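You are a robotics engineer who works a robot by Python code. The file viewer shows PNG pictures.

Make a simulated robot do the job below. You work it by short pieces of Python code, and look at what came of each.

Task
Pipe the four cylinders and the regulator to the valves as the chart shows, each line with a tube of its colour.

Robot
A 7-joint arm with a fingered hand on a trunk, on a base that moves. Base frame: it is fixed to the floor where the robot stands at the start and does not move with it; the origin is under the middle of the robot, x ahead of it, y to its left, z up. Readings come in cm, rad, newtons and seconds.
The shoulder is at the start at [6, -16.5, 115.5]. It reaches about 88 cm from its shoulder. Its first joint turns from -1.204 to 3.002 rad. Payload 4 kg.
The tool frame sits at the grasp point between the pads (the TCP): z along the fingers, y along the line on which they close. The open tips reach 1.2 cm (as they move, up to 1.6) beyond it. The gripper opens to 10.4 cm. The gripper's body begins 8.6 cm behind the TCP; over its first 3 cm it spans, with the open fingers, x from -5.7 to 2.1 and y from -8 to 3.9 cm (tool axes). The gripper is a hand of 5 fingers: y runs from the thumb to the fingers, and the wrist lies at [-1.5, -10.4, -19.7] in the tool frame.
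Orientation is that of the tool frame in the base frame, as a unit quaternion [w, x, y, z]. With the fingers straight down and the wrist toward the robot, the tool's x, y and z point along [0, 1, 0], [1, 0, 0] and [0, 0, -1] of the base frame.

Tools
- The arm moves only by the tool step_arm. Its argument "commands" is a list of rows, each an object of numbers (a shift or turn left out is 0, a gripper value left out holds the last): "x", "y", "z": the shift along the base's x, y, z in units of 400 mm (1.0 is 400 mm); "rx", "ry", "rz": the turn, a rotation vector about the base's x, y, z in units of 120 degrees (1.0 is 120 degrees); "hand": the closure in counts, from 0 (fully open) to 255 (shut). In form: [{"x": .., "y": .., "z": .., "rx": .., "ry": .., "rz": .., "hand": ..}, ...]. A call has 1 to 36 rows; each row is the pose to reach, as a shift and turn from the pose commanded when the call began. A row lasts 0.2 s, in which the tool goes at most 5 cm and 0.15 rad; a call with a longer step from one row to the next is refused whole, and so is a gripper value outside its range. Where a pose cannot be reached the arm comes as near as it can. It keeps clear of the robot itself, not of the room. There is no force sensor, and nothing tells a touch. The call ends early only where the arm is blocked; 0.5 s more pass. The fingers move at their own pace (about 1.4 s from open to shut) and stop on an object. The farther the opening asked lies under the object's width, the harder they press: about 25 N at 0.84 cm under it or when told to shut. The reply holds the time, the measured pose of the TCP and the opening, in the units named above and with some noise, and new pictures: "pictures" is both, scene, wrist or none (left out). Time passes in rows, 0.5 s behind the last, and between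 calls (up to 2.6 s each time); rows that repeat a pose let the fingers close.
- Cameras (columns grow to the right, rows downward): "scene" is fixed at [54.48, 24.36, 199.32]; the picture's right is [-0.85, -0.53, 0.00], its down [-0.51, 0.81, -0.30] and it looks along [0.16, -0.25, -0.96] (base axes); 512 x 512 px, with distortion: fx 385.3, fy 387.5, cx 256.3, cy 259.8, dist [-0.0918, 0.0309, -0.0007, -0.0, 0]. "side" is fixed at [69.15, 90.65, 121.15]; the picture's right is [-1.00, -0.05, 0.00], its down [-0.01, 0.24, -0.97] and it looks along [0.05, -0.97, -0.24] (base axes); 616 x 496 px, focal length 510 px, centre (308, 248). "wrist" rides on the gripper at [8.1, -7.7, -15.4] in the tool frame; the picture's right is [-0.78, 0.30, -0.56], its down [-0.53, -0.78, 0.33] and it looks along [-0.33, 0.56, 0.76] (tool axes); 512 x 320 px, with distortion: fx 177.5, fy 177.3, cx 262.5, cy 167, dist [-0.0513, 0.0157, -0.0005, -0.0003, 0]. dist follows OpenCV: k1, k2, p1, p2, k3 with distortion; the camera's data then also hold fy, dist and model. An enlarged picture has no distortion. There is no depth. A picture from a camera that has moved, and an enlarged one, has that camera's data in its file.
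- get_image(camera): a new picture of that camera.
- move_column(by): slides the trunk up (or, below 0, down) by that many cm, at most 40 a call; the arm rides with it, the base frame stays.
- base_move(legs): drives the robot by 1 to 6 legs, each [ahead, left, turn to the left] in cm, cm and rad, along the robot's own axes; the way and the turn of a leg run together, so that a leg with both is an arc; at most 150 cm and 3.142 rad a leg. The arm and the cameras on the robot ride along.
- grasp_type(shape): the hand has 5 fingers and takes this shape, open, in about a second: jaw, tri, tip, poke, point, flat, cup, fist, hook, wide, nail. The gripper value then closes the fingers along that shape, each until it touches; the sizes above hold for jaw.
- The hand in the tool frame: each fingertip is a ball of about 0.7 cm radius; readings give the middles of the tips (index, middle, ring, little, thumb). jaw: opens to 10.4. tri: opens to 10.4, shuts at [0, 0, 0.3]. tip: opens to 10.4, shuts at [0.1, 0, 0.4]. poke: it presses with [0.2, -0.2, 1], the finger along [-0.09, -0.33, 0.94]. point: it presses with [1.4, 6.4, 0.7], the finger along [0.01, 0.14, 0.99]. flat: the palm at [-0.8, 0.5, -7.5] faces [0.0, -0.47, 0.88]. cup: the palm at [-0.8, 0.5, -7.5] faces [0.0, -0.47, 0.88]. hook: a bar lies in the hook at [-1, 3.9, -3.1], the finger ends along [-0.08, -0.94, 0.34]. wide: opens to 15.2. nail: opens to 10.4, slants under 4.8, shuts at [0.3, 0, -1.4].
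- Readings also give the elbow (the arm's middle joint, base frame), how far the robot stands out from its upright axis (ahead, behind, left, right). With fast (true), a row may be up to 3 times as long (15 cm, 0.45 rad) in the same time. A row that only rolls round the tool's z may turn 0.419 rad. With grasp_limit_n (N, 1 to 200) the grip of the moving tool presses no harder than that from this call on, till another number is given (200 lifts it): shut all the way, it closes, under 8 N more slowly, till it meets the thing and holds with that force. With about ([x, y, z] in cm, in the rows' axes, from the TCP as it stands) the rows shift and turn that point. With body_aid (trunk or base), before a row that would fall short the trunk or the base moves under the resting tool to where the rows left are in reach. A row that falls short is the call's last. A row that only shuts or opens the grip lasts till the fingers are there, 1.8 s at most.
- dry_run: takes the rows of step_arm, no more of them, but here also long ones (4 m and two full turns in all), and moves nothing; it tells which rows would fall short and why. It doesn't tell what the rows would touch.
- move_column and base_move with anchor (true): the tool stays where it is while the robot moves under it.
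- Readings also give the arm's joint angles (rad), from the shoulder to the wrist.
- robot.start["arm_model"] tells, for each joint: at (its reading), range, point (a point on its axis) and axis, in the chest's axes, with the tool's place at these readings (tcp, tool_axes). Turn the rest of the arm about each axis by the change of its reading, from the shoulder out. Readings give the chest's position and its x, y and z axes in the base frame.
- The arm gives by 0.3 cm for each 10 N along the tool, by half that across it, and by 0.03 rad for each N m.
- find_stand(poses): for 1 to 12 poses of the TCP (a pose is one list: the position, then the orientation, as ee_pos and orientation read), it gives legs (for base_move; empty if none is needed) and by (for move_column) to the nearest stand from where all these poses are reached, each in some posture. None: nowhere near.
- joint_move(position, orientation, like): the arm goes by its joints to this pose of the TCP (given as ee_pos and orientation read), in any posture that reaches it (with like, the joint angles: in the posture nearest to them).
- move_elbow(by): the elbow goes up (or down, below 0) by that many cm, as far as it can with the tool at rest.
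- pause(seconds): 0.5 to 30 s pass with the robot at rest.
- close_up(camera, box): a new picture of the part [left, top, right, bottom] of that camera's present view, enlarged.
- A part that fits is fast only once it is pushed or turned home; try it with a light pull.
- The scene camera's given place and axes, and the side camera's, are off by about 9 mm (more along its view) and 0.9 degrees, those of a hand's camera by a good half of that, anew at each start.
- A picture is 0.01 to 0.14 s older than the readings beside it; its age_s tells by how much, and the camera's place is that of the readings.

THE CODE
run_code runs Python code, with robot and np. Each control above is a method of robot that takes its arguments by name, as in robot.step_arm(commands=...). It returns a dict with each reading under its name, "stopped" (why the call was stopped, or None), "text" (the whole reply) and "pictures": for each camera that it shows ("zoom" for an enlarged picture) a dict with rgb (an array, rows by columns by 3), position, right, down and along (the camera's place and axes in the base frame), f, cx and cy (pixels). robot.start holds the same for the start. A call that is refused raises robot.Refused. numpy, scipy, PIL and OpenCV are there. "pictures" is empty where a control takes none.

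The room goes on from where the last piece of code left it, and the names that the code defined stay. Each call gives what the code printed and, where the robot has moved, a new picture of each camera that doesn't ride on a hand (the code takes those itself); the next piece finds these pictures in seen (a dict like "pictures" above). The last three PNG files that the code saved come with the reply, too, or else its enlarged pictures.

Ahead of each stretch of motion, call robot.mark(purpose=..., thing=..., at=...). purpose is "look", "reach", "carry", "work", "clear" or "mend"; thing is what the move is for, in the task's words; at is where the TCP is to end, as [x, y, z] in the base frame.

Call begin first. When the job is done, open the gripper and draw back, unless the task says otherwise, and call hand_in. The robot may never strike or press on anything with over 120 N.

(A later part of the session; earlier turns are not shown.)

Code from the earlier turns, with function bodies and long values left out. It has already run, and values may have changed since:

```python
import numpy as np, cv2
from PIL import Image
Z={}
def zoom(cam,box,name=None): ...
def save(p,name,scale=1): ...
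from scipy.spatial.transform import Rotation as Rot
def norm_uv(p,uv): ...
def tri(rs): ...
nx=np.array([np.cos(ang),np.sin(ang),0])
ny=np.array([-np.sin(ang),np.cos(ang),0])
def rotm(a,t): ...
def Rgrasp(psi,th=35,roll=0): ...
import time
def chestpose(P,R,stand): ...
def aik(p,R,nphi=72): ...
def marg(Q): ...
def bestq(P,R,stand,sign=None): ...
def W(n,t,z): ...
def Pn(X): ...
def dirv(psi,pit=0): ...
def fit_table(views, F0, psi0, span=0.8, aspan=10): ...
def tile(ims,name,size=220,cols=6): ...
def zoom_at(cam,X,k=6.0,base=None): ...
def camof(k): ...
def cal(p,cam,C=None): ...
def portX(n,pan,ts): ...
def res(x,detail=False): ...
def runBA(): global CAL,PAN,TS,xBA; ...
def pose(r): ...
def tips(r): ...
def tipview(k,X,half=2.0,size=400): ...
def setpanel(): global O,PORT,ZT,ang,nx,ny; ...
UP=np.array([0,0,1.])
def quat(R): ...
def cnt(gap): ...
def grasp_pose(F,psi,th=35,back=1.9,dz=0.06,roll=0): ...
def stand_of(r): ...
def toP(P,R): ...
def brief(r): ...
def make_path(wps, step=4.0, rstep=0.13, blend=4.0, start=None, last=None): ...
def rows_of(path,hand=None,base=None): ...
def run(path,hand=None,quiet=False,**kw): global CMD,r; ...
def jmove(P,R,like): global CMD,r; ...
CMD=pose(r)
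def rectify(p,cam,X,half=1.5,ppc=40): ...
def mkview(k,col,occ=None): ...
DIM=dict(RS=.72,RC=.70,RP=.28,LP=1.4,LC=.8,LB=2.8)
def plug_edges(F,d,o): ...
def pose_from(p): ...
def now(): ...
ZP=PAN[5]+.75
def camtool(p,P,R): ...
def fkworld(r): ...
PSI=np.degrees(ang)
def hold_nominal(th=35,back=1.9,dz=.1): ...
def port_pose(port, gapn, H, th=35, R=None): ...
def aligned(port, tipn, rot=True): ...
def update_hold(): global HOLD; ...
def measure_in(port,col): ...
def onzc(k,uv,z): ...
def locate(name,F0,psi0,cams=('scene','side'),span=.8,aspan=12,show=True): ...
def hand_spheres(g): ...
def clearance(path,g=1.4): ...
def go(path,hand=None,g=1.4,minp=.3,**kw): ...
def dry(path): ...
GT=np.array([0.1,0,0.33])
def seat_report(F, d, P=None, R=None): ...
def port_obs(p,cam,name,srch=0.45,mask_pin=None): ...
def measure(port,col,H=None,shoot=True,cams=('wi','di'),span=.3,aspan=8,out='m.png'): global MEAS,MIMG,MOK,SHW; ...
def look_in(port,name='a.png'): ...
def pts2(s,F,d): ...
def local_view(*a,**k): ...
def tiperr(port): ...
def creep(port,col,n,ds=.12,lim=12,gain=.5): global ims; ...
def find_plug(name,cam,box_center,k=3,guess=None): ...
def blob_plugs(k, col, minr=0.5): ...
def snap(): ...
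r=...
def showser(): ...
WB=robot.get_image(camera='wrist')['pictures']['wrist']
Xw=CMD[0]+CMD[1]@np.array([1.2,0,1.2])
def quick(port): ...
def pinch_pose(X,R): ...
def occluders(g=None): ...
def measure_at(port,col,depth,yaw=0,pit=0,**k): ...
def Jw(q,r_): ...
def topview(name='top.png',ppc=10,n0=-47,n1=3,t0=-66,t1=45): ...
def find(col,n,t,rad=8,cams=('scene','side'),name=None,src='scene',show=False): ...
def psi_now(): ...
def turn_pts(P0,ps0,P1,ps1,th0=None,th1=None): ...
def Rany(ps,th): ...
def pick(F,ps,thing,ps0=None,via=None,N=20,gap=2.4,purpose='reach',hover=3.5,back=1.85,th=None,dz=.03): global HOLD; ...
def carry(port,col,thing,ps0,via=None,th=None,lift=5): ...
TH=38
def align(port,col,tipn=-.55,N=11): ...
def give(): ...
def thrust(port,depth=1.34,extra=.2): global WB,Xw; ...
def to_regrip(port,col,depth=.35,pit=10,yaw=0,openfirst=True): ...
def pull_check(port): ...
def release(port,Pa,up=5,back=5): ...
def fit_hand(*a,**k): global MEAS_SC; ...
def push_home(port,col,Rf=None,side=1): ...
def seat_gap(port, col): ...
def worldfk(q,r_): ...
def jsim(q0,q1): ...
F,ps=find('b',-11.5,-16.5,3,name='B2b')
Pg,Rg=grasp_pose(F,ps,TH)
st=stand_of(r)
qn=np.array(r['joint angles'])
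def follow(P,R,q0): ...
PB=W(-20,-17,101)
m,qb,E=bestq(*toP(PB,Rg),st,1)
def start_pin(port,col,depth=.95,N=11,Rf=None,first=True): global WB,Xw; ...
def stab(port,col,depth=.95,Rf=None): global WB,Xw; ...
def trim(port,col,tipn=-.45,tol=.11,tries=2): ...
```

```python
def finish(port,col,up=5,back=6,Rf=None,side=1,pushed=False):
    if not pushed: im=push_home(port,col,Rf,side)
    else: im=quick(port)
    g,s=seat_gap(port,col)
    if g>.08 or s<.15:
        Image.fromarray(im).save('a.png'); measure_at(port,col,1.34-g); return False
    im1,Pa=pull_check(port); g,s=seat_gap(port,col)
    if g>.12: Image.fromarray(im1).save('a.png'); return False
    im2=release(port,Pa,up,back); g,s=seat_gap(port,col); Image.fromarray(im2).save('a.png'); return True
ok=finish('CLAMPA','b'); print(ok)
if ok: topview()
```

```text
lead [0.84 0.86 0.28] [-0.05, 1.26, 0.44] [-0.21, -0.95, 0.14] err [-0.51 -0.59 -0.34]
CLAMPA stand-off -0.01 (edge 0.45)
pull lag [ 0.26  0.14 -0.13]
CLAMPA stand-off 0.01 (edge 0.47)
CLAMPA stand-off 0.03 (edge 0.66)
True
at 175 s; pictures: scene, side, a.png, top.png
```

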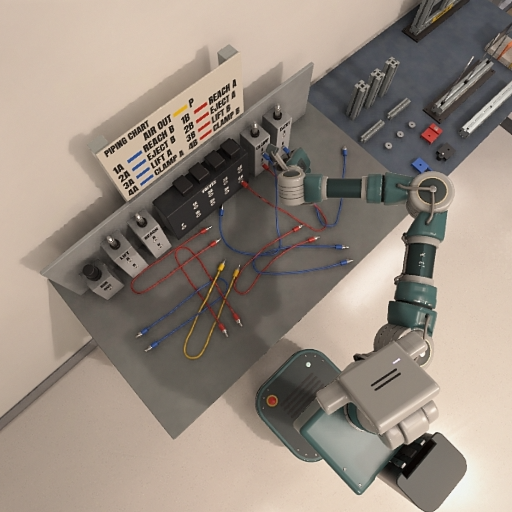

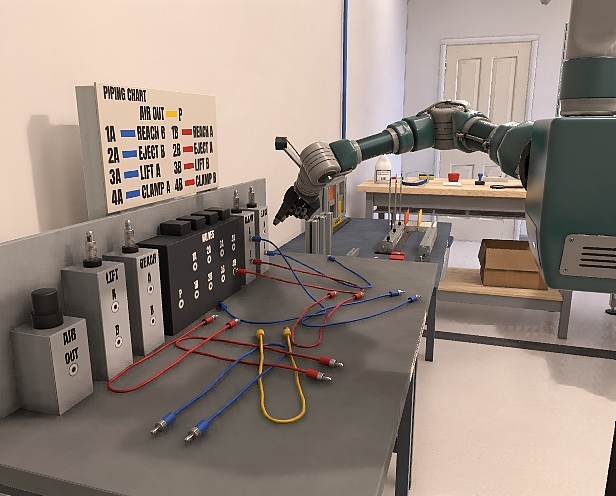

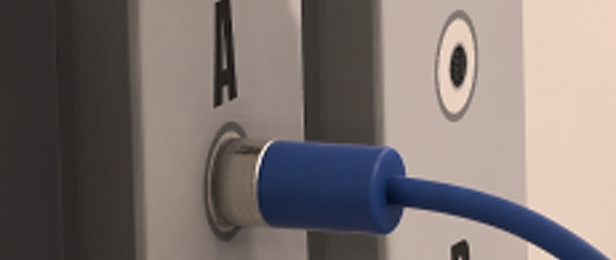

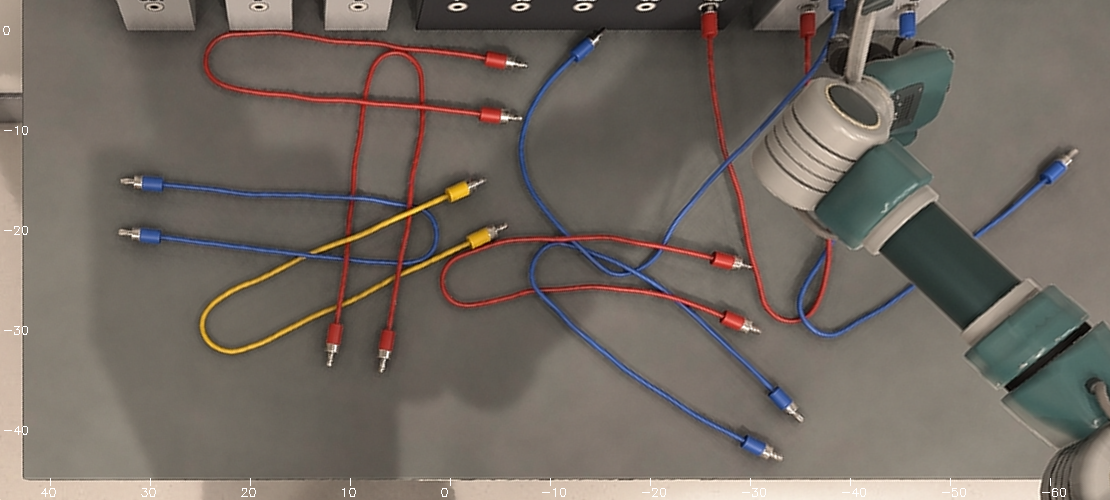

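```python
F,ps=find('b',-1,-14,3,name='B2a',show=True)
def tric(obs):
    rs=[]
    for k,uv in obs:
        R,o=cal(Z[k],camof(k)); d=R@norm_uv(Z[k],uv); rs.append((o,d/np.linalg.norm(d)))
    X,e=tri(rs); return Pn(X).round(1),round(max(e),2)
print('valve top corners',tric([('dp2',(58,178)),('sp2',(42,391))]),tric([('dp2',(365,55)),('sp2',(472,46))]))
print('solenoid',tric([('dp2',(120,85)),('sp2',(126,263))]),'cyl top',tric([('dp2',(388,45)),('sp3',(179,313))]))
C=F-2.0*dirv(ps)
for p2 in(-35,-30,-25,-20):
    Pg,Rg=grasp_pose(C+2.0*dirv(PSI+p2),PSI+p2,40,back=2.0,dz=.03); print(p2,Pn(Pg)); clearance([(Pg,Rg)],2.4)
```

```text
found [([-0.8, -14.3], -44, np.float64(0.37))]
B2a [ -0.93 -14.4   82.64] psi 313.2 score 0.3
valve top corners (array([ 0.1,  3.3, 99.8]), np.float64(0.0)) (array([  0.2, -27.4,  99.9]), np.float64(0.02))
solenoid (array([  1.5,  -4.2, 102.4]), np.float64(0.03)) cyl top (array([  0.1, -30.3, 100. ]), np.float64(0.05))
-35 [ -2.532 -12.771  82.86 ]
clear: panel [-1.3, 18.0, 0.0] bench [0.5, 10.0, 0.0]
-30 [ -2.545 -12.793  82.86 ]
clear: panel [-0.5, 18.0, 0.0] bench [0.5, 10.0, 0.0]
-25 [ -2.557 -12.815  82.86 ]
clear: panel [0.3, 18.0, 0.0] bench [0.5, 10.0, 0.0]
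-20 [ -2.567 -12.838  82.86 ]
clear: panel [1.0, 4.0, 0.0] bench [0.5, 10.0, 0.0]
at 175 s; pictures: l.png
```

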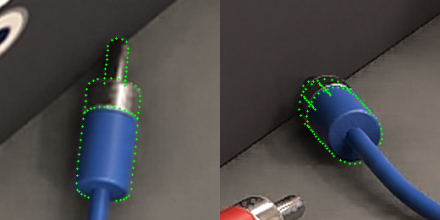

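```python
p2=PSI-23; F2=C+2.0*dirv(p2); Pg,Rg=grasp_pose(F2,p2,40,back=2.0,dz=.03)
robot.mark(purpose='reach',thing='second plug of the blue tube for 4A - CLAMP A',at=Pg.round(1).tolist())
path=make_path([(W(-7,-18,97),Rgrasp(PSI-15,40)),(Pg+UP*4-nx*1.5,Rg),(Pg+UP*.8-nx*.2,Rg)],step=3.4,blend=4)+[(Pg+UP*.3,Rg),(Pg,Rg)]
go(path,cnt(2.5),2.5)
run([CMD],255,grasp_limit_n=5,quiet=True); print(r['fingertips'][0],r['fingertips'][4])
robot.mark(purpose='carry',thing='blue tube plug away from the valve block',at=(Pg-nx*6).round(1).tolist())
go(make_path([(Pg-nx*1.5+UP*.7,Rg),(Pg-nx*6-ny*1.5+UP*.8,Rg)],step=1.8)); print(r['fingertips'][0],r['fingertips'][4]); time.sleep(.3)
def inhand(col,F0,d0,span=.3,aspan=15):
    Z['wi']=zoom_at('wrist',F0,6); Z['di']=zoom_at('side',F0,8); occ=occluders(); vs=[mkview(k,col,occ) for k in('wi','di')]
    F,d,s_=fit_hand(vs,F0,d0,span,aspan,pri=.3); dt=CMD[1].T@d; t=np.array(r['fingertips']); P,R=pose_from(Z['wi']); w=P+R@((t[0]+t[4])/2)-F
    print('in hand: skew %.1f pitch %.1f back %.2f up %.2f'%(np.degrees(np.arcsin(dt[1])),np.degrees(np.arcsin(d[2])),-w@d,(w-d*(w@d))[2]),s_[:2]); tile([v.draw(F,d,2,2.8) for v in vs],'l.png',260,2); return F,d
d0=dirv(p2-12); Fh,dh=inhand('b',CMD[0]+CMD[1]@GT+2*d0-UP*.2,d0)
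```

```text
clear: panel [0.7, 18.0, 11.0] bench [0.5, 10.0, 12.0]
t 178.4 TCP(n,t,z) [ -2.59 -12.74  83.17] gap 2.58 q [1.47, 0.199, -2.03, 1.031, -2.168, 1.648, 0.056] elb [-32. -18. 111.] H 115.65 stopped None | err [-0.01  0.09  0.31] [-0.02 -0.2   0.08]
[0.07, 1.53, 0.5] [0.16, -1.64, 0.23]
clear: panel [1.2, 18.0, 0.0] bench [0.8, 10.0, 0.0]
t 180.7 TCP(n,t,z) [ -8.46 -14.43  83.66] gap 0.66 q [1.531, 0.346, -2.066, 1.382, -2.149, 1.735, 0.232] elb [-33. -23. 113.] H 115.76 stopped None | err [ 0.07 -0.13 -0.  ] [ 0.12 -0.2   0.39]
[0.15, 1.2, 0.54] [0.0, -1.4, 0.31]
in hand: skew 12.8 pitch 1.2 back 2.05 up 0.31 [np.float64(0.351), np.float64(0.351)]
at 182 s; pictures: scene, side, l.png
```

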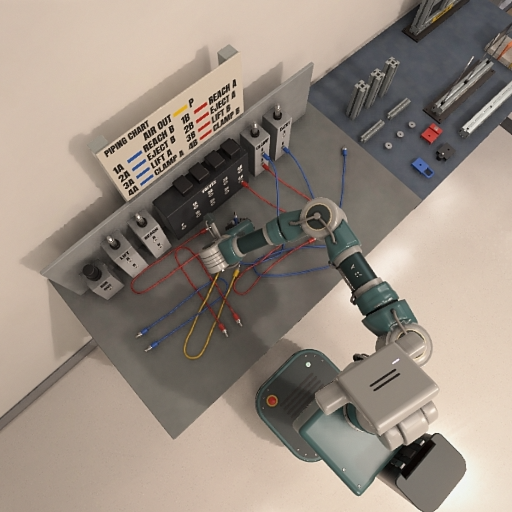

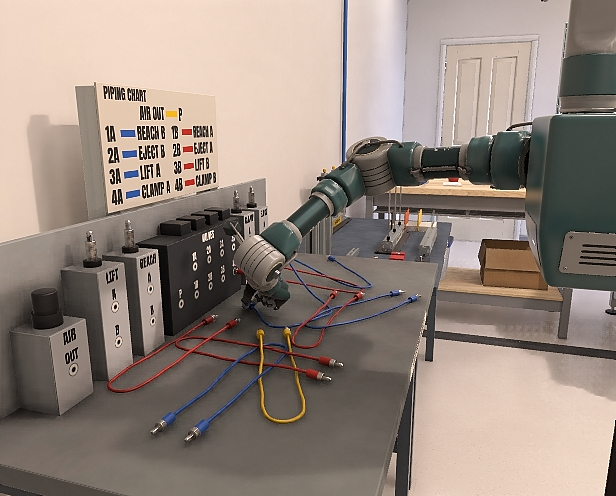

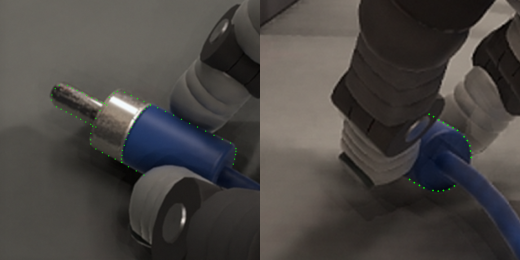

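```python
robot.mark(purpose='reach',thing='square the pinch on the blue plug',at=CMD[0].round(1).tolist())
Pd=CMD[0]-UP*.7
run([(Pd+UP*.3,CMD[1]),(Pd,CMD[1]),(Pd,CMD[1])],[255,255,cnt(2.5)],quiet=True); time.sleep(.4)
ps=np.degrees(np.arctan2(dh[1],dh[0])); Z['wl']=zoom_at('wrist',Fh,4); v=mkview('wl','b',occluders()); F,ps,s_=fit_table([v],np.r_[Fh[:2],ZP],ps,.7,12); print(Pn(F),ps-PSI,s_)
tile([v.draw(F,dirv(ps),2,2.8)],'l.png',260,1)
Pg,Rg=grasp_pose(F,ps,TH,back=1.85,dz=.03); print(Pn(Pg)-Pn(CMD[0]))
if s_>.25:
    go(make_path([((Pg+CMD[0])/2+UP*.5,Rot.from_rotvec(Rot.from_matrix(Rg@CMD[1].T).as_rotvec()*.7).as_matrix()@CMD[1]),(Pg,Rg)],step=.6,rstep=.12),g=2.4)
    run([CMD],255,grasp_limit_n=5,quiet=True); print(r['fingertips'][0],r['fingertips'][4]); HOLD=hold_nominal(TH,1.8,.25)
    carry('4A','b','blue tube plug to 4A',None,lift=9)
    print(start_pin('4A','b'))
```

```text
[ -6.147 -16.298  82.642] -38.28534924263889 0.16516675883298862
[ 0.74  -0.653 -0.09 ]
at 185 s; pictures: scene, side, l.png
```

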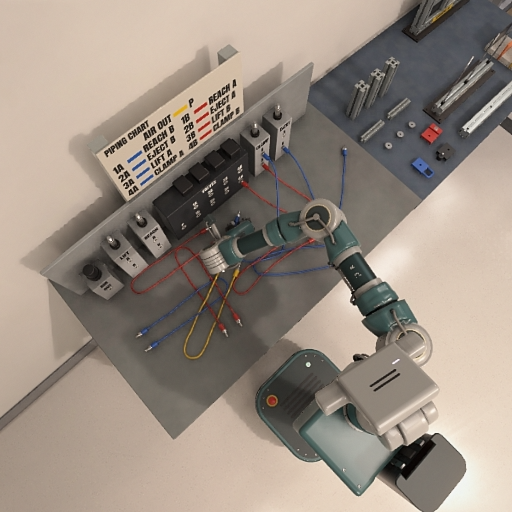

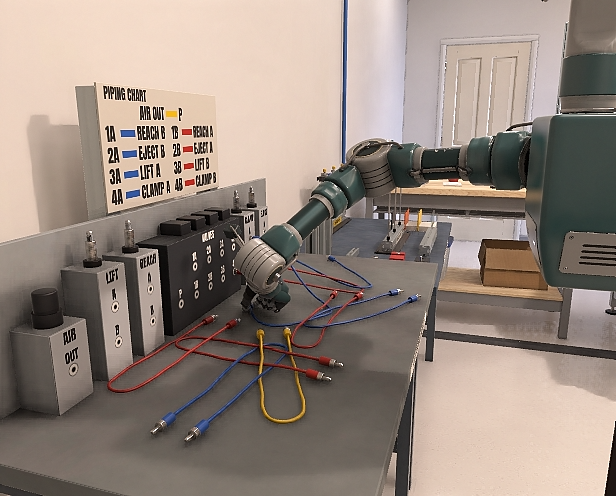

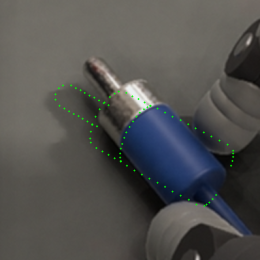

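```python
F,ps,s_=fit_table([v],F,ps-18,.8,14); print(Pn(F),ps-PSI,s_)
tile([v.draw(F,dirv(ps),2,2.8)],'l.png',260,1)
C=F-1.85*dirv(ps)
for sk in(0,4,8):
    Pg,Rg=grasp_pose(C+1.85*dirv(ps+sk),ps+sk,40,back=1.85,dz=.03); print(sk,Pn(Pg)-Pn(CMD[0])); clearance([(Pg,Rg)],2.3)
```

```text
[ -6.416 -16.555  82.642] -53.944070389588845 0.2970397505785653
0 [ 0.887 -0.501 -0.1  ]
clear: panel [1.0, 18.0, 0.0] bench [0.5, 10.0, 0.0]
4 [ 0.871 -0.514 -0.1  ]
clear: panel [1.6, 18.0, 0.0] bench [0.5, 10.0, 0.0]
8 [ 0.856 -0.527 -0.1  ]
clear: panel [2.2, 18.0, 0.0] bench [0.5, 10.0, 0.0]
at 185 s; pictures: l.png
```

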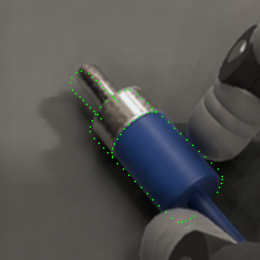

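```python
c=[fit_table([v],C+1.85*dirv(ps+a),ps+a,.15,2) for a in(-3,-6,-9)]; F,ps,s_=max(c,key=lambda a:a[2]); print(Pn(F),ps-PSI,s_)
tile([v.draw(F,dirv(ps),2,2.8)],'l.png',260,1); C=F-1.85*dirv(ps)
Pg,Rg=grasp_pose(C+1.85*dirv(ps+2),ps+2,40,back=1.85,dz=.03)
if s_>.3:
    go(make_path([((Pg+CMD[0])/2+UP*.5,Rot.from_rotvec(Rot.from_matrix(Rg@CMD[1].T).as_rotvec()*.6).as_matrix()@CMD[1]),(Pg,Rg)],step=.6,rstep=.12),g=2.4,minp=.2)
    Z['wl']=zoom_at('wrist',F,4); v=mkview('wl','b',occluders()); F3,ps3,s_=fit_table([v],F,ps,.5,8); print(Pn(F3),ps3-PSI,s_); tile([v.draw(F3,dirv(ps3),2,2.8)],'l.png',260,1)
    if np.linalg.norm(F3-F)<.5 and abs(ps3-ps)<8:
        run([CMD],255,grasp_limit_n=5,quiet=True); print(r['fingertips'][0],r['fingertips'][4]); HOLD=hold_nominal(40,1.8,.25)
        carry('4A','b','blue tube plug to 4A',None,via=[(W(-9,-19,92),Rgrasp(PSI-25,40))],lift=3,th=40)
        print(start_pin('4A','b'))
```

```text
[ -6.423 -16.555  82.642] -53.63775553010254 0.296908253383429
at 185 s; pictures: l.png
```

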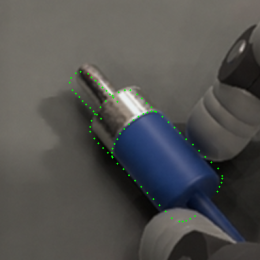

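```python
Z['wl']=zoom_at('wrist',F,6); Z['dl']=zoom_at('side',F,12); v=mkview('wl','b',occluders())
F3,d3,s_=fit_hand([v],F,dirv(ps-4),.3,10,N=400,pri=.3); print(Pn(F3),np.degrees(np.arctan2(d3[1],d3[0]))-PSI,np.degrees(np.arcsin(d3[2])),s_)
Image.fromarray(np.hstack([v.draw(F3,d3,1.5),cv2.resize(Z['dl']['rgb'],(596,480))])).save('l.png')
```

```text
[ -6.485 -16.714  82.481] -57.70828000905466 0.8417793099061528 [np.float64(0.331), np.float64(0.33), np.float64(0.28), np.float64(0.28), np.float64(0.279)]
at 185 s; pictures: l.png
```

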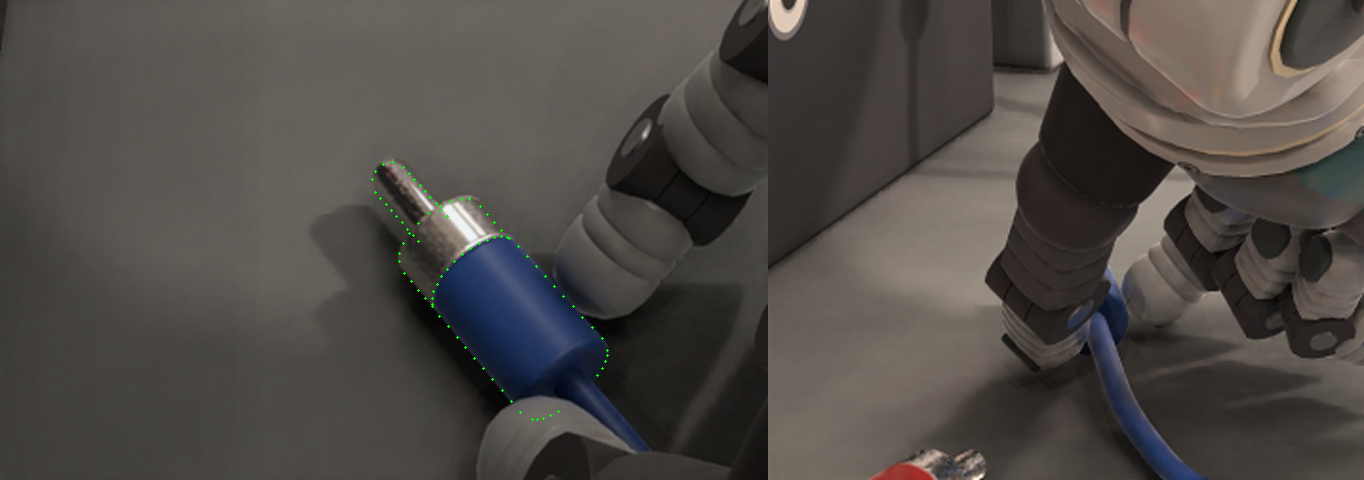

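```python
ps=np.degrees(np.arctan2(d3[1],d3[0])); F=np.r_[F3[:2],ZP]+np.array([0.03,0.07,0]); C=F-1.85*dirv(ps)
Pg,Rg=grasp_pose(C+1.85*dirv(ps+1),ps+1,40,back=1.85,dz=.03)
go(make_path([((Pg+CMD[0])/2+UP*.45,Rot.from_rotvec(Rot.from_matrix(Rg@CMD[1].T).as_rotvec()*.6).as_matrix()@CMD[1]),(Pg,Rg)],step=.6,rstep=.12),g=2.4,minp=.2); time.sleep(.3)
Z['wl']=zoom_at('wrist',F,6); v=mkview('wl','b',occluders())
F3,d3,s_=fit_hand([v],F,dirv(ps),.4,14,N=500,pri=.3); print(Pn(F3),np.degrees(np.arctan2(d3[1],d3[0]))-PSI,np.degrees(np.arcsin(d3[2])),s_[:2])
Image.fromarray(v.draw(F3,d3,1.2)).save('l.png')
```

```text
clear: panel [0.2, 17.0, 6.0] bench [0.5, 10.0, 6.0]
t 187.1 TCP(n,t,z) [ -7.68 -14.58  83.11] gap 2.57 q [1.391, 0.054, -1.946, 0.642, -1.93, 1.916, 0.267] elb [-33. -12. 109.] H 115.63 stopped None | err [0.01 0.26 0.25] [ 0.28 -0.21 -0.13]
[ -6.051 -16.081  82.567] -47.17566940886732 4.006008652288777 [np.float64(0.091), np.float64(0.088)]
at 187 s; pictures: scene, side, l.png
```

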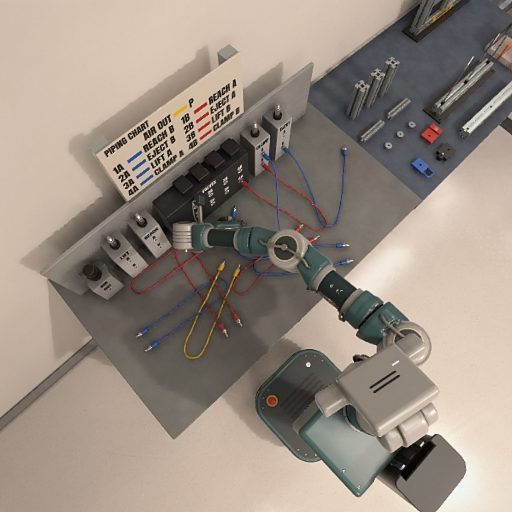

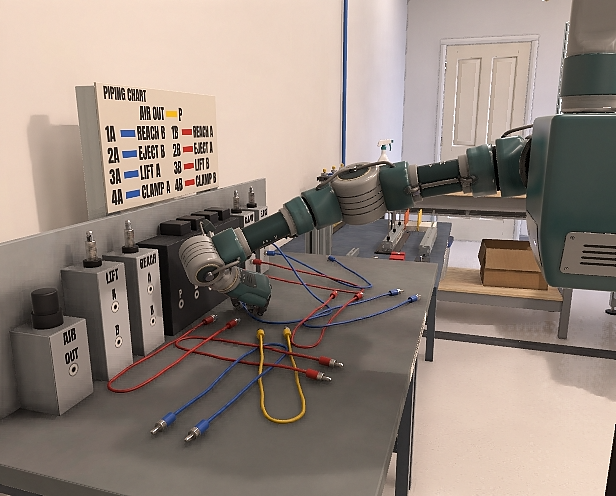

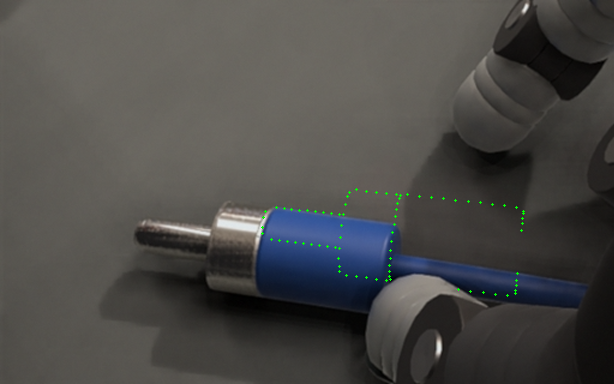

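```python
Z['wl']=zoom_at('wrist',F+dirv(ps),5); v=mkview('wl','b',occluders())
F,ps,s_=fit_table([v],F+2.1*dirv(ps+8),ps+9,.5,6); print(Pn(F),ps-PSI,s_); ims=[v.draw(F,dirv(ps),2,2.8)]; C=F-1.8*dirv(ps)
Pg,Rg=grasp_pose(C+1.8*dirv(ps+3),ps+3,40,back=1.8,dz=.03); print(Pn(Pg)-Pn(CMD[0])); a,b=clearance([(Pg,Rg)],2.4)
if s_>.28 and a>.1:
    go(make_path([((Pg+CMD[0])/2+UP*.45,Rot.from_rotvec(Rot.from_matrix(Rg@CMD[1].T).as_rotvec()*.8).as_matrix()@CMD[1]),(Pg,Rg)],step=.7,rstep=.12),g=2.4,minp=0); time.sleep(.3)
    Z['wl']=zoom_at('wrist',F,5); v=mkview('wl','b',occluders()); F3,ps3,s_=fit_table([v],F,ps,.6,8); print(Pn(F3),ps3-PSI,s_); ims.append(v.draw(F3,dirv(ps3),2,2.8))
    if np.linalg.norm(F3-F)<.45 and abs(ps3-ps)<8 and s_>.25:
        run([CMD],255,grasp_limit_n=5,quiet=True); print('closed',r['fingertips'][0],r['fingertips'][4]); HOLD=hold_nominal(40,1.8,.25)
tile(ims,'l.png',260,2)
```

```text
[ -4.317 -17.152  82.642] -47.16929566893495 0.40316666130793466
[ 1.873 -0.797  0.   ]
clear: panel [0.5, 18.0, 0.0] bench [0.5, 10.0, 0.0]
clear: panel [0.5, 18.0, 5.0] bench [0.5, 10.0, 5.0]
t 188.8 TCP(n,t,z) [ -5.66 -15.59  83.04] gap 2.86 q [1.429, 0.136, -1.995, 0.824, -2.004, 1.817, 0.192] elb [-33. -15. 110.] H 115.74 stopped None | err [0.1  0.02 0.18] [-0.04  0.02 -0.24]
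[ -2.056 -17.321  82.642] -33.916802664157466 0.23376197270108803
at 189 s; pictures: scene, side, l.png
```

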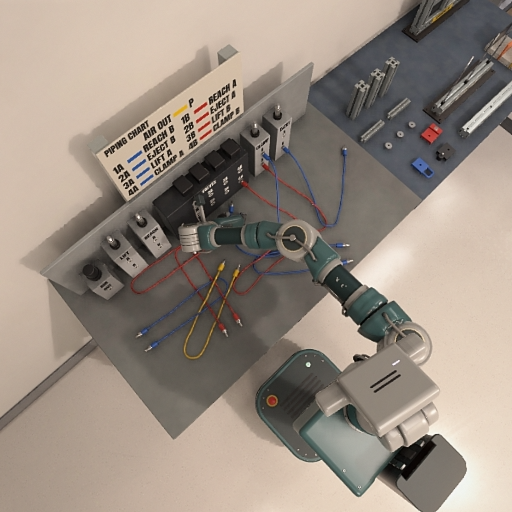

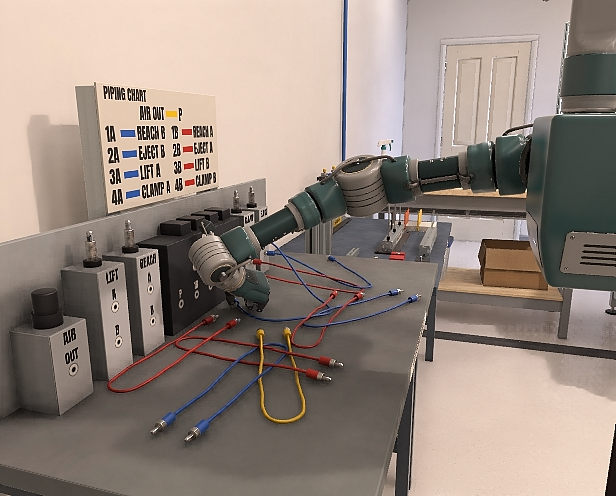

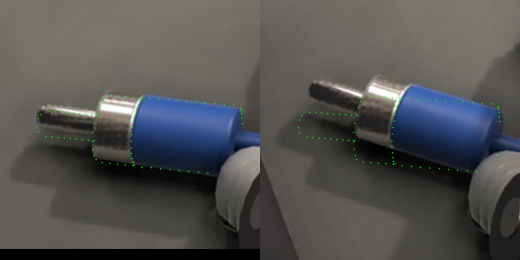

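```python
robot.mark(purpose='mend',thing='blue plug pushed along by the thumb',at=(CMD[0]+UP*3).round(1).tolist())
go(make_path([(CMD[0]+UP*3.2,Rgrasp(PSI-30,40))],step=1.2),g=2.4,minp=0); time.sleep(1.0)
F,ps=find('b',-1.5,-17.5,5,name='B2a',src='wrist',cams=('wrist',),show=True); C=F-2.0*dirv(ps)
for p2 in(-40,-35,-30,-25,-20):
    Pg,Rg=grasp_pose(C+2.0*dirv(PSI+p2),PSI+p2,40,back=2.0,dz=.03); print(p2,Pn(Pg)); clearance([(Pg,Rg)],2.4)
```

```text
clear: panel [0.8, 18.0, 0.0] bench [0.9, 10.0, 0.0]
t 190.3 TCP(n,t,z) [ -5.83 -15.64  86.05] gap 2.56 q [1.545, 0.29, -2.035, 1.189, -2.08, 1.77, 0.168] elb [-33. -20. 114.] H 115.63 stopped None | err [-0.08  0.02 -0.01] [-0.18  0.02 -0.2 ]
found [([-0.9, -17.5], -38, np.float64(0.32))]
B2a [ -0.88 -17.45  82.64] psi 321.7 score 0.38
-40 [ -2.673 -16.027  82.86 ]
clear: panel [-1.9, 18.0, 0.0] bench [0.5, 10.0, 0.0]
-35 [ -2.689 -16.047  82.86 ]
clear: panel [-1.1, 18.0, 0.0] bench [0.5, 10.0, 0.0]
-30 [ -2.702 -16.068  82.86 ]
clear: panel [-0.3, 18.0, 0.0] bench [0.5, 10.0, 0.0]
-25 [ -2.714 -16.09   82.86 ]
clear: panel [0.5, 18.0, 0.0] bench [0.5, 10.0, 0.0]
-20 [ -2.724 -16.113  82.86 ]
clear: panel [1.2, 4.0, 0.0] bench [0.5, 10.0, 0.0]
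at 190 s; pictures: scene, side, l.png
```

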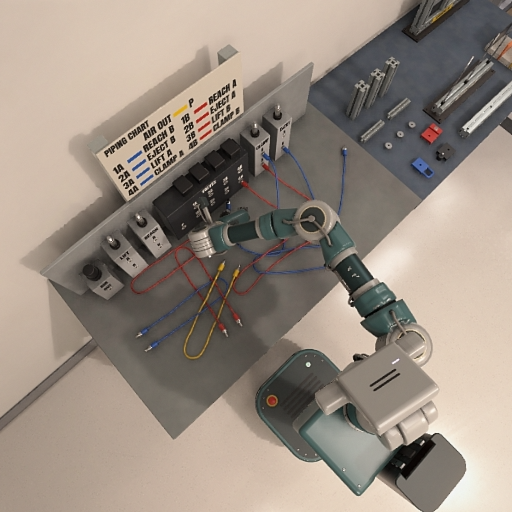

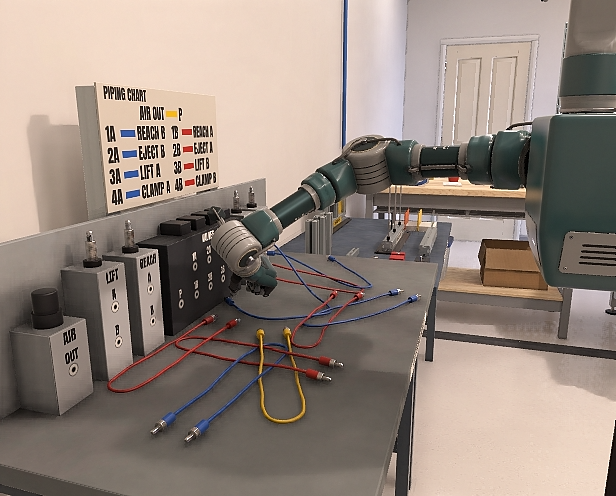

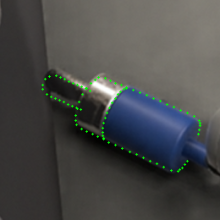

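```python
p2=PSI-26; C=F-1.95*dirv(ps)+ny*-.03; Pg,Rg=grasp_pose(C+1.95*dirv(p2),p2,40,back=1.95,dz=.03)
robot.mark(purpose='reach',thing='second plug of the blue tube for 4A - CLAMP A',at=Pg.round(1).tolist())
go(make_path([(Pg+UP*2.6-nx*.4,Rg),(Pg+UP*.8-nx*.05,Rg)],step=1.4,blend=1.2)+[(Pg+UP*.3,Rg),(Pg,Rg)],cnt(2.4),2.4,minp=.2)
run([CMD],255,grasp_limit_n=5,quiet=True); print('closed',r['fingertips'][0],r['fingertips'][4])
d0=dirv(p2-8); HOLD=(Rg.T@(Rg@GT+1.95*d0-UP*.25),Rg.T@d0)
Rp=Rgrasp(PSI+8,40); Pp=PORT['4A']-nx*2.6-Rp@HOLD[0]
robot.mark(purpose='carry',thing='blue tube plug to 4A',at=(Pp+nx*2.6).round(1).tolist())
go(make_path([(Pg-nx*2.5+UP*4,Rgrasp(PSI-20,40)),(Pp-nx*2+ny*1,Rp),(Pp-nx*.4,Rp)],step=2.6,rstep=.12,blend=3)+[(Pp,Rp)],minp=.2); time.sleep(.3)
print(start_pin('4A','b'))
```

```text
clear: panel [0.3, 18.0, 5.0] bench [0.5, 10.0, 7.0]
t 192.4 TCP(n,t,z) [ -2.54 -16.27  83.12] gap 2.56 q [1.484, 0.241, -2.061, 1.021, -2.133, 1.63, 0.059] elb [-32. -19. 112.] H 115.78 stopped None | err [ 0.09 -0.16  0.26] [ 0.01 -0.09  0.21]
closed [0.12, 1.42, 0.47] [0.14, -1.58, 0.3]
clear: panel [1.0, 18.0, 0.0] bench [1.3, 10.0, 0.0]
t 195.5 TCP(n,t,z) [ -4.92 -24.04  94.03] gap 1.08 q [1.838, 0.796, -2.166, 1.709, -2.386, 1.314, -0.29] elb [-41. -36. 121.] H 115.62 stopped None | err [-0.09  0.01  0.06] [ 0.06  0.15 -0.12]
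4A tip [-1.76 -0.39  0.26] yaw -6.9 pitch 9.5 | pinch back 1.45 up 0.30 | match [0.93, 0.87] [-0.05  0.05 -0.05] fit [0.421 0.354 0.354]
4A tip [-0.61  0.08  0.38] yaw 1.1 pitch 4.8 | pinch back 1.50 up 0.20 | match [0.85, 0.86] [-0.09  0.02 -0.03] fit [0.584 0.584 0.584]
4A tip [-0.5  -0.05  0.02] yaw -0.5 pitch -0.2 | pinch back 1.52 up 0.26 | match [0.76, 0.87] [-0.09 -0.03  0.  ] fit [0.51  0.505 0.504]
4A tip [ 0.45  0.02 -0.02] yaw -0.9 pitch 4.6 | pinch back 2.03 up -0.08 | match [0.77, 0.65] [-0.12  0.   -0.04] fit [0.513 0.513 0.513]
True
at 201 s; pictures: scene, side, a.png
```

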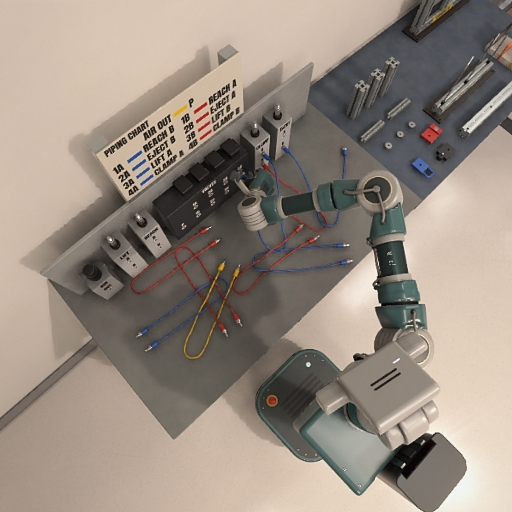

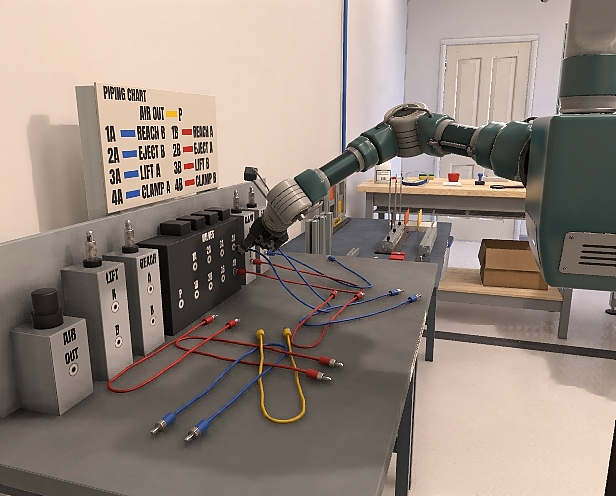

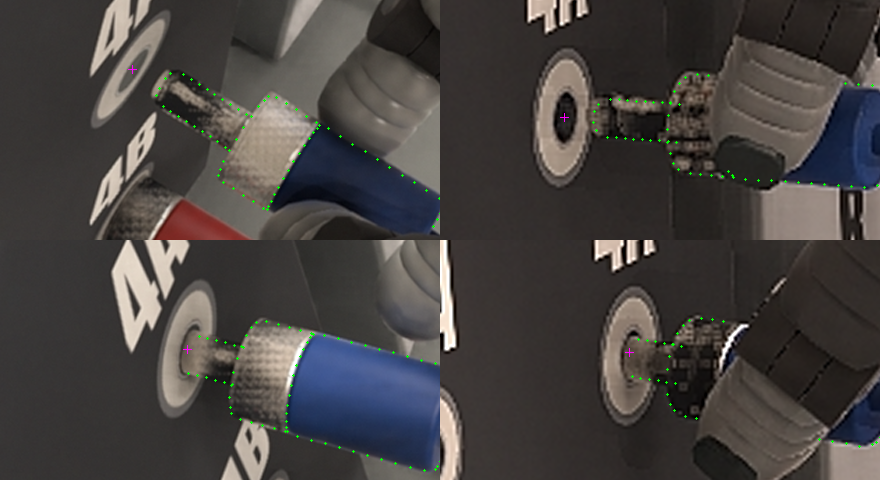

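```python
ok=finish('4A','b',up=6,back=6); print(ok)
if ok: topview()
```

```text
lead [0.71 0.62 0.25] [0.11, 1.19, 0.35] [-0.08, -1.14, 0.12] err [-0.62 -0.6  -0.29]
4A stand-off -0.03 (edge 0.51)
pull lag [ 0.36  0.13 -0.19]
4A stand-off -0.01 (edge 0.54)
4A stand-off 0.03 (edge 0.73)
True
at 206 s; pictures: scene, side, a.png, top.png
```

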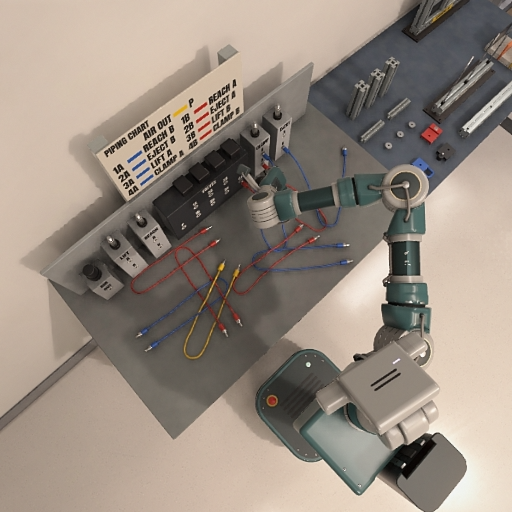

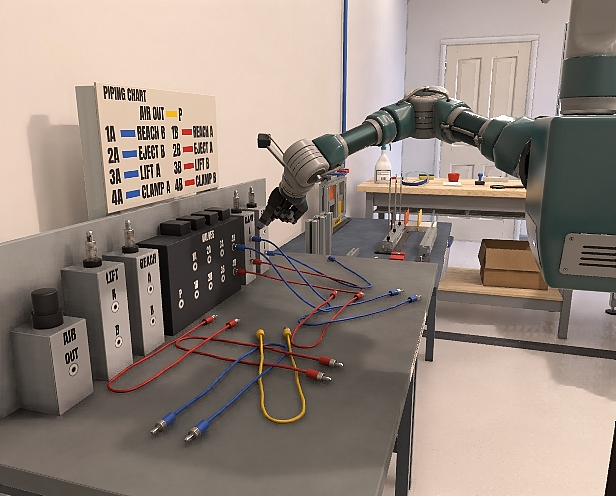

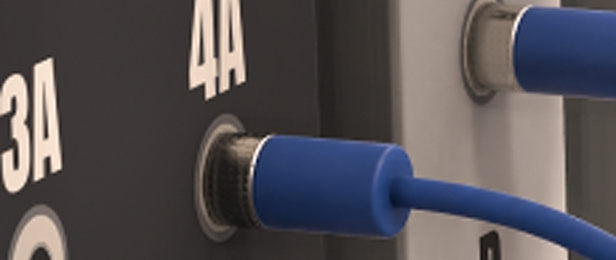

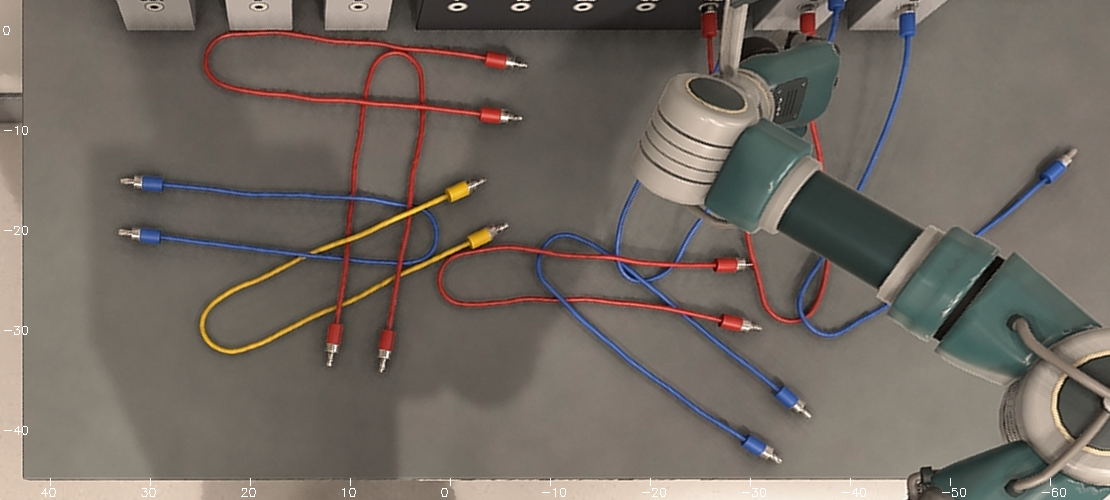

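```python
F,ps=find('r',-23.5,-29,3,name='R3a',cams=('scene',),show=True)
pick(F,ps,'first plug of the red tube for 2B - EJECT A',ps0=PSI,via=[(W(-15,-25,98),Rgrasp(PSI-20,TH))],N=5,hover=4.5) if False else None
def pick2(F,ps,thing,via,purpose='reach',hover=6,N=5,gap=2.4,back=1.85,th=None):
    global HOLD
    th=TH if th is None else th; Pg,Rg=grasp_pose(F,ps,th,back=back,dz=.03)
    robot.mark(purpose=purpose,thing=thing,at=Pg.round(1).tolist())
    path=make_path([(W(*v[:3]),Rgrasp(PSI+v[3],th)) for v in via]+[(Pg+UP*hover,Rg),(Pg+UP*.8,Rg)],step=3.6,rstep=.135,blend=4)+[(Pg+UP*.3,Rg),(Pg,Rg)]
    go(path,cnt(gap),gap); time.sleep(.15)
    Z['wl']=zoom_at('wrist',F,5); v=mkview('wl',COLOR,occluders()); F3,ps3,s_=fit_table([v],F,ps,.5,8); dF=Rg.T@(F3-F); print('at grip: off',dF.round(2),'yaw %.1f score %.2f'%(ps3-ps,s_))
    if s_<.22 or np.linalg.norm(dF)>.6 or abs(ps3-ps)>12:
        Image.fromarray(v.draw(F3,dirv(ps3),1.5)).save('l.png'); raise RuntimeError('plug moved')
    run([CMD],255,grasp_limit_n=N,quiet=True); print('closed',r['fingertips'][0],r['fingertips'][4]); HOLD=hold_nominal(th,back-.08,.25)
def carry2(port,thing,via,lift=4,th=None,droop=0):
    global HOLD
    th=TH if th is None else th
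    if droop: Qd=rotm([0,1,0],np.radians(droop)); HOLD=(GT+Qd@(HOLD[0]-GT),Qd@HOLD[1])
    Pp,Rp=port_pose(port,2.6,HOLD,th-droop)
    robot.mark(purpose='carry',thing=thing,at=(Pp+nx*2.6).round(1).tolist())
    wps=[(CMD[0]+UP*lift,CMD[1])]+[(W(*v[:3]),Rgrasp(PSI+v[3],th)) for v in via]+[(Pp-nx*3,Rp),(Pp-nx*.4,Rp)]
    go(make_path(wps,step=3.0,rstep=.125,blend=3.5)+[(Pp,Rp)]); time.sleep(.3); t=r['fingertips']; print('tips apart',round(t[0][1]-t[4][1],2))
    if t[0][1]-t[4][1]<1.9: raise RuntimeError('lost')
COLOR='r'
pick2(F,ps,'first plug of the red tube for 2B - EJECT A',[(-18,-26,97,-45)])
carry2('EJECTA','red tube plug to EJECT A',[(-17,-38,93,-45)],lift=5,droop=6)
print(start_pin('EJECTA','r'))
```

```text
found [([-23.5, -29.1], -90, np.float64(0.37))]
R3a [-23.51 -29.15  82.64] psi 271.8 score 0.36
clear: panel [7.3, 17.0, 12.0] bench [0.8, 10.0, 16.0]
t 210.2 TCP(n,t,z) [-23.55 -26.93  83.16] gap 2.46 q [1.599, 0.539, -2.204, 1.292, -1.377, 1.876, 0.895] elb [-36. -28. 115.] H 115.65 stopped None | err [0.05 0.08 0.29] [-0.19 -0.21 -0.12]
at grip: off [0.22 0.15 0.17] yaw 1.5 score 0.36
closed [0.09, 1.35, 0.49] [0.18, -1.39, 0.39]
clear: panel [3.6, 0.0, 17.0] bench [1.9, 10.0, 0.0]
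t 215.4 TCP(n,t,z) [ -4.7  -42.98  94.07] gap 0.3 q [1.847, 0.991, -2.162, 1.396, -2.239, 1.154, -0.703] elb [-46. -40. 120.] H 115.53 stopped None | err [-0.08 -0.03  0.06] [ 0.06  0.13 -0.11]
tips apart 2.41
EJECTA tip [-1.24  0.02  0.09] yaw 0.1 pitch 3.0 | pinch back 2.09 up -0.04 | match [0.85, 0.82] [-0.15  0.18 -0.12] fit [0.488 0.488 0.488]
EJECTA tip [-0.49 -0.02  0.18] yaw -2.5 pitch 1.2 | pinch back 2.01 up -0.10 | match [0.65, 0.84] [-0.18  0.11 -0.07] fit [0.393 0.393 0.393]
EJECTA tip [-0.34  0.04  0.1 ] yaw 1.7 pitch 0.3 | pinch back 2.02 up -0.07 | match [0.73, 0.83] [-0.22  0.18 -0.11] fit [0.381 0.381 0.38 ]
EJECTA tip [0.71 0.09 0.13] yaw -0.4 pitch 5.1 | pinch back 2.34 up -0.39 | match [0.72, 0.75] [-0.17  0.13 -0.13] fit [0.319 0.319 0.319]
True
at 222 s; pictures: scene, side, l.png, a.png
```

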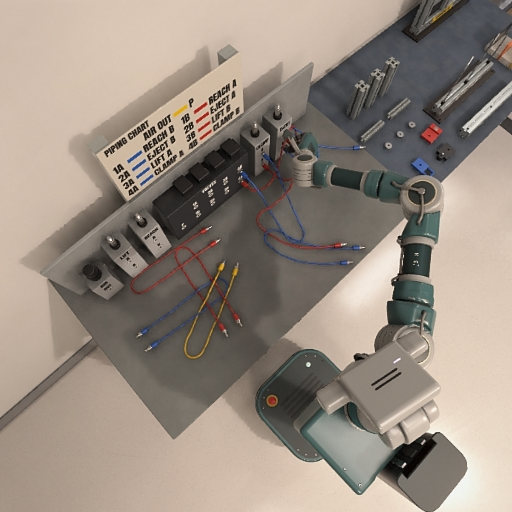

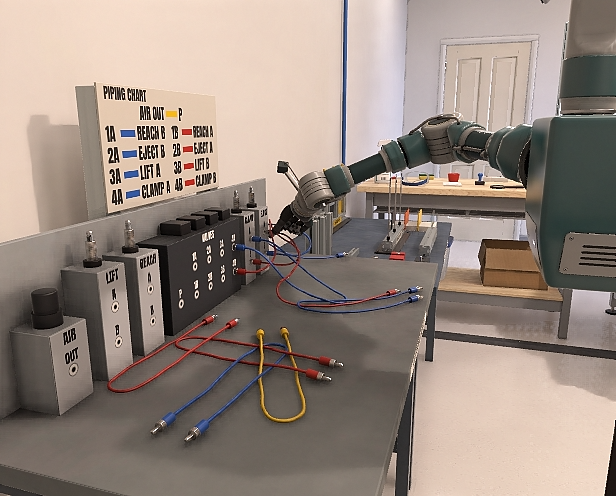

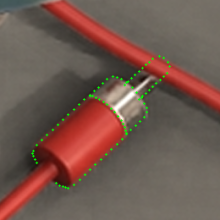

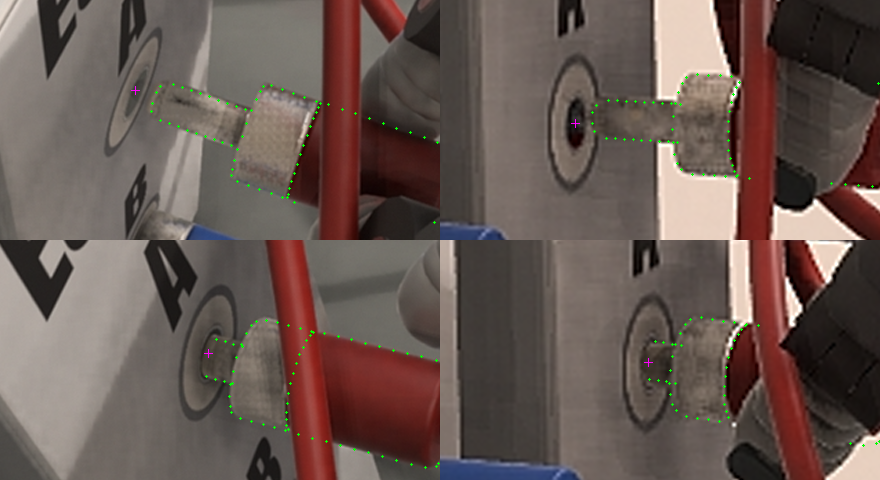

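```python
p=zoom('side',[225,195,375,315]); save(p,'a.png',1.6)
p=zoom_at('wrist',CMD[0]+UP*1,2.2); save(p,'b.png',1.7)
p=zoom('scene',[235,105,385,255]); save(p,'c.png',1.6)
```

```text
at 222 s; pictures: a.png, b.png, c.png
```

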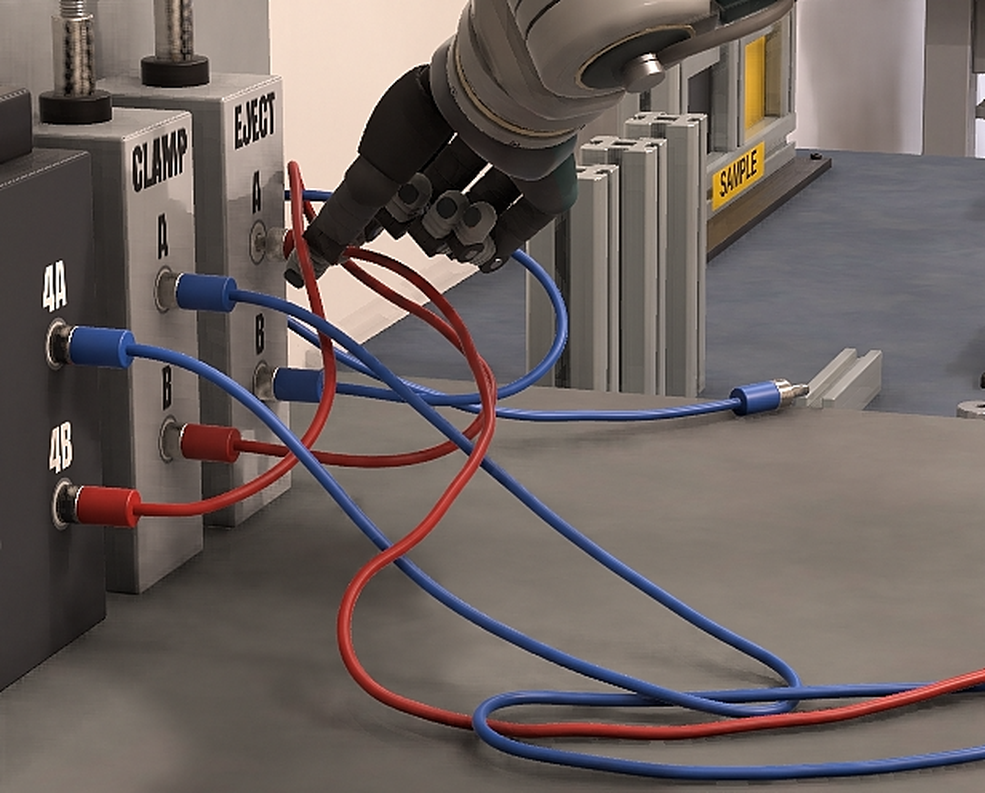

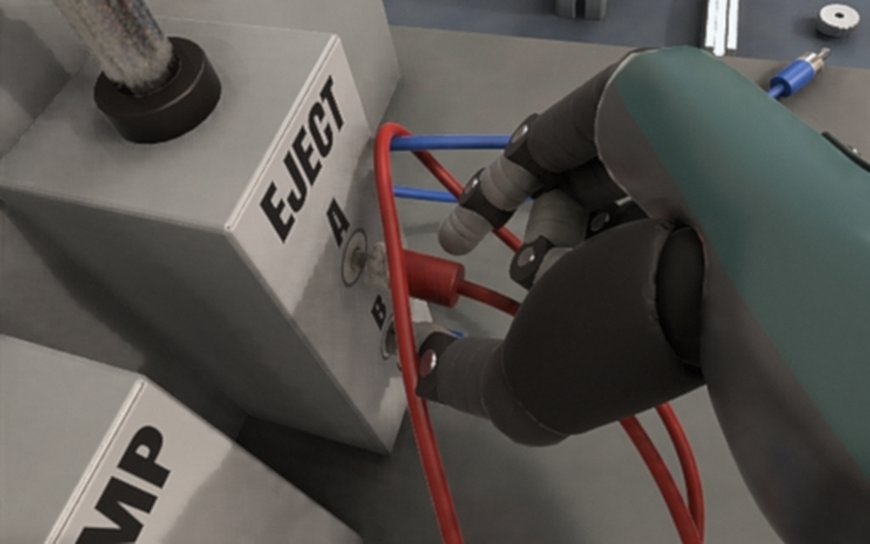

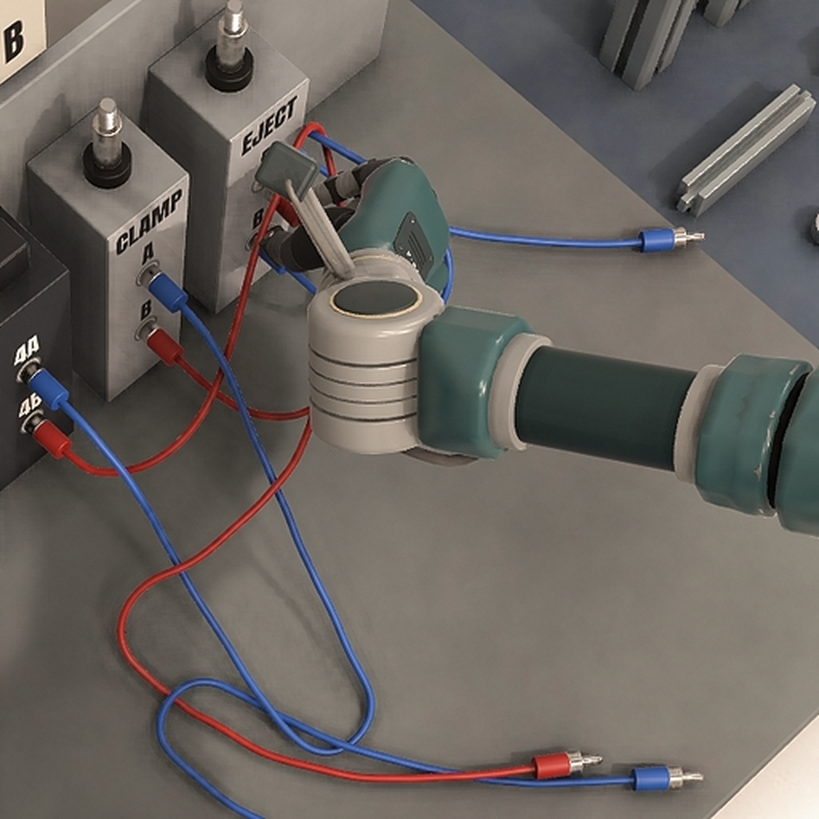

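```python
im=push_home('EJECTA','r'); seat_gap('EJECTA','r'); Image.fromarray(im).save('a.png')
```

```text
lead [1.02 1.09 0.3 ] [0.0, 1.34, 0.55] [-0.27, -0.73, 0.23] err [-0.65 -0.76 -0.49]
EJECTA stand-off -0.05 (edge 0.25)
at 227 s; pictures: scene, side, a.png
```

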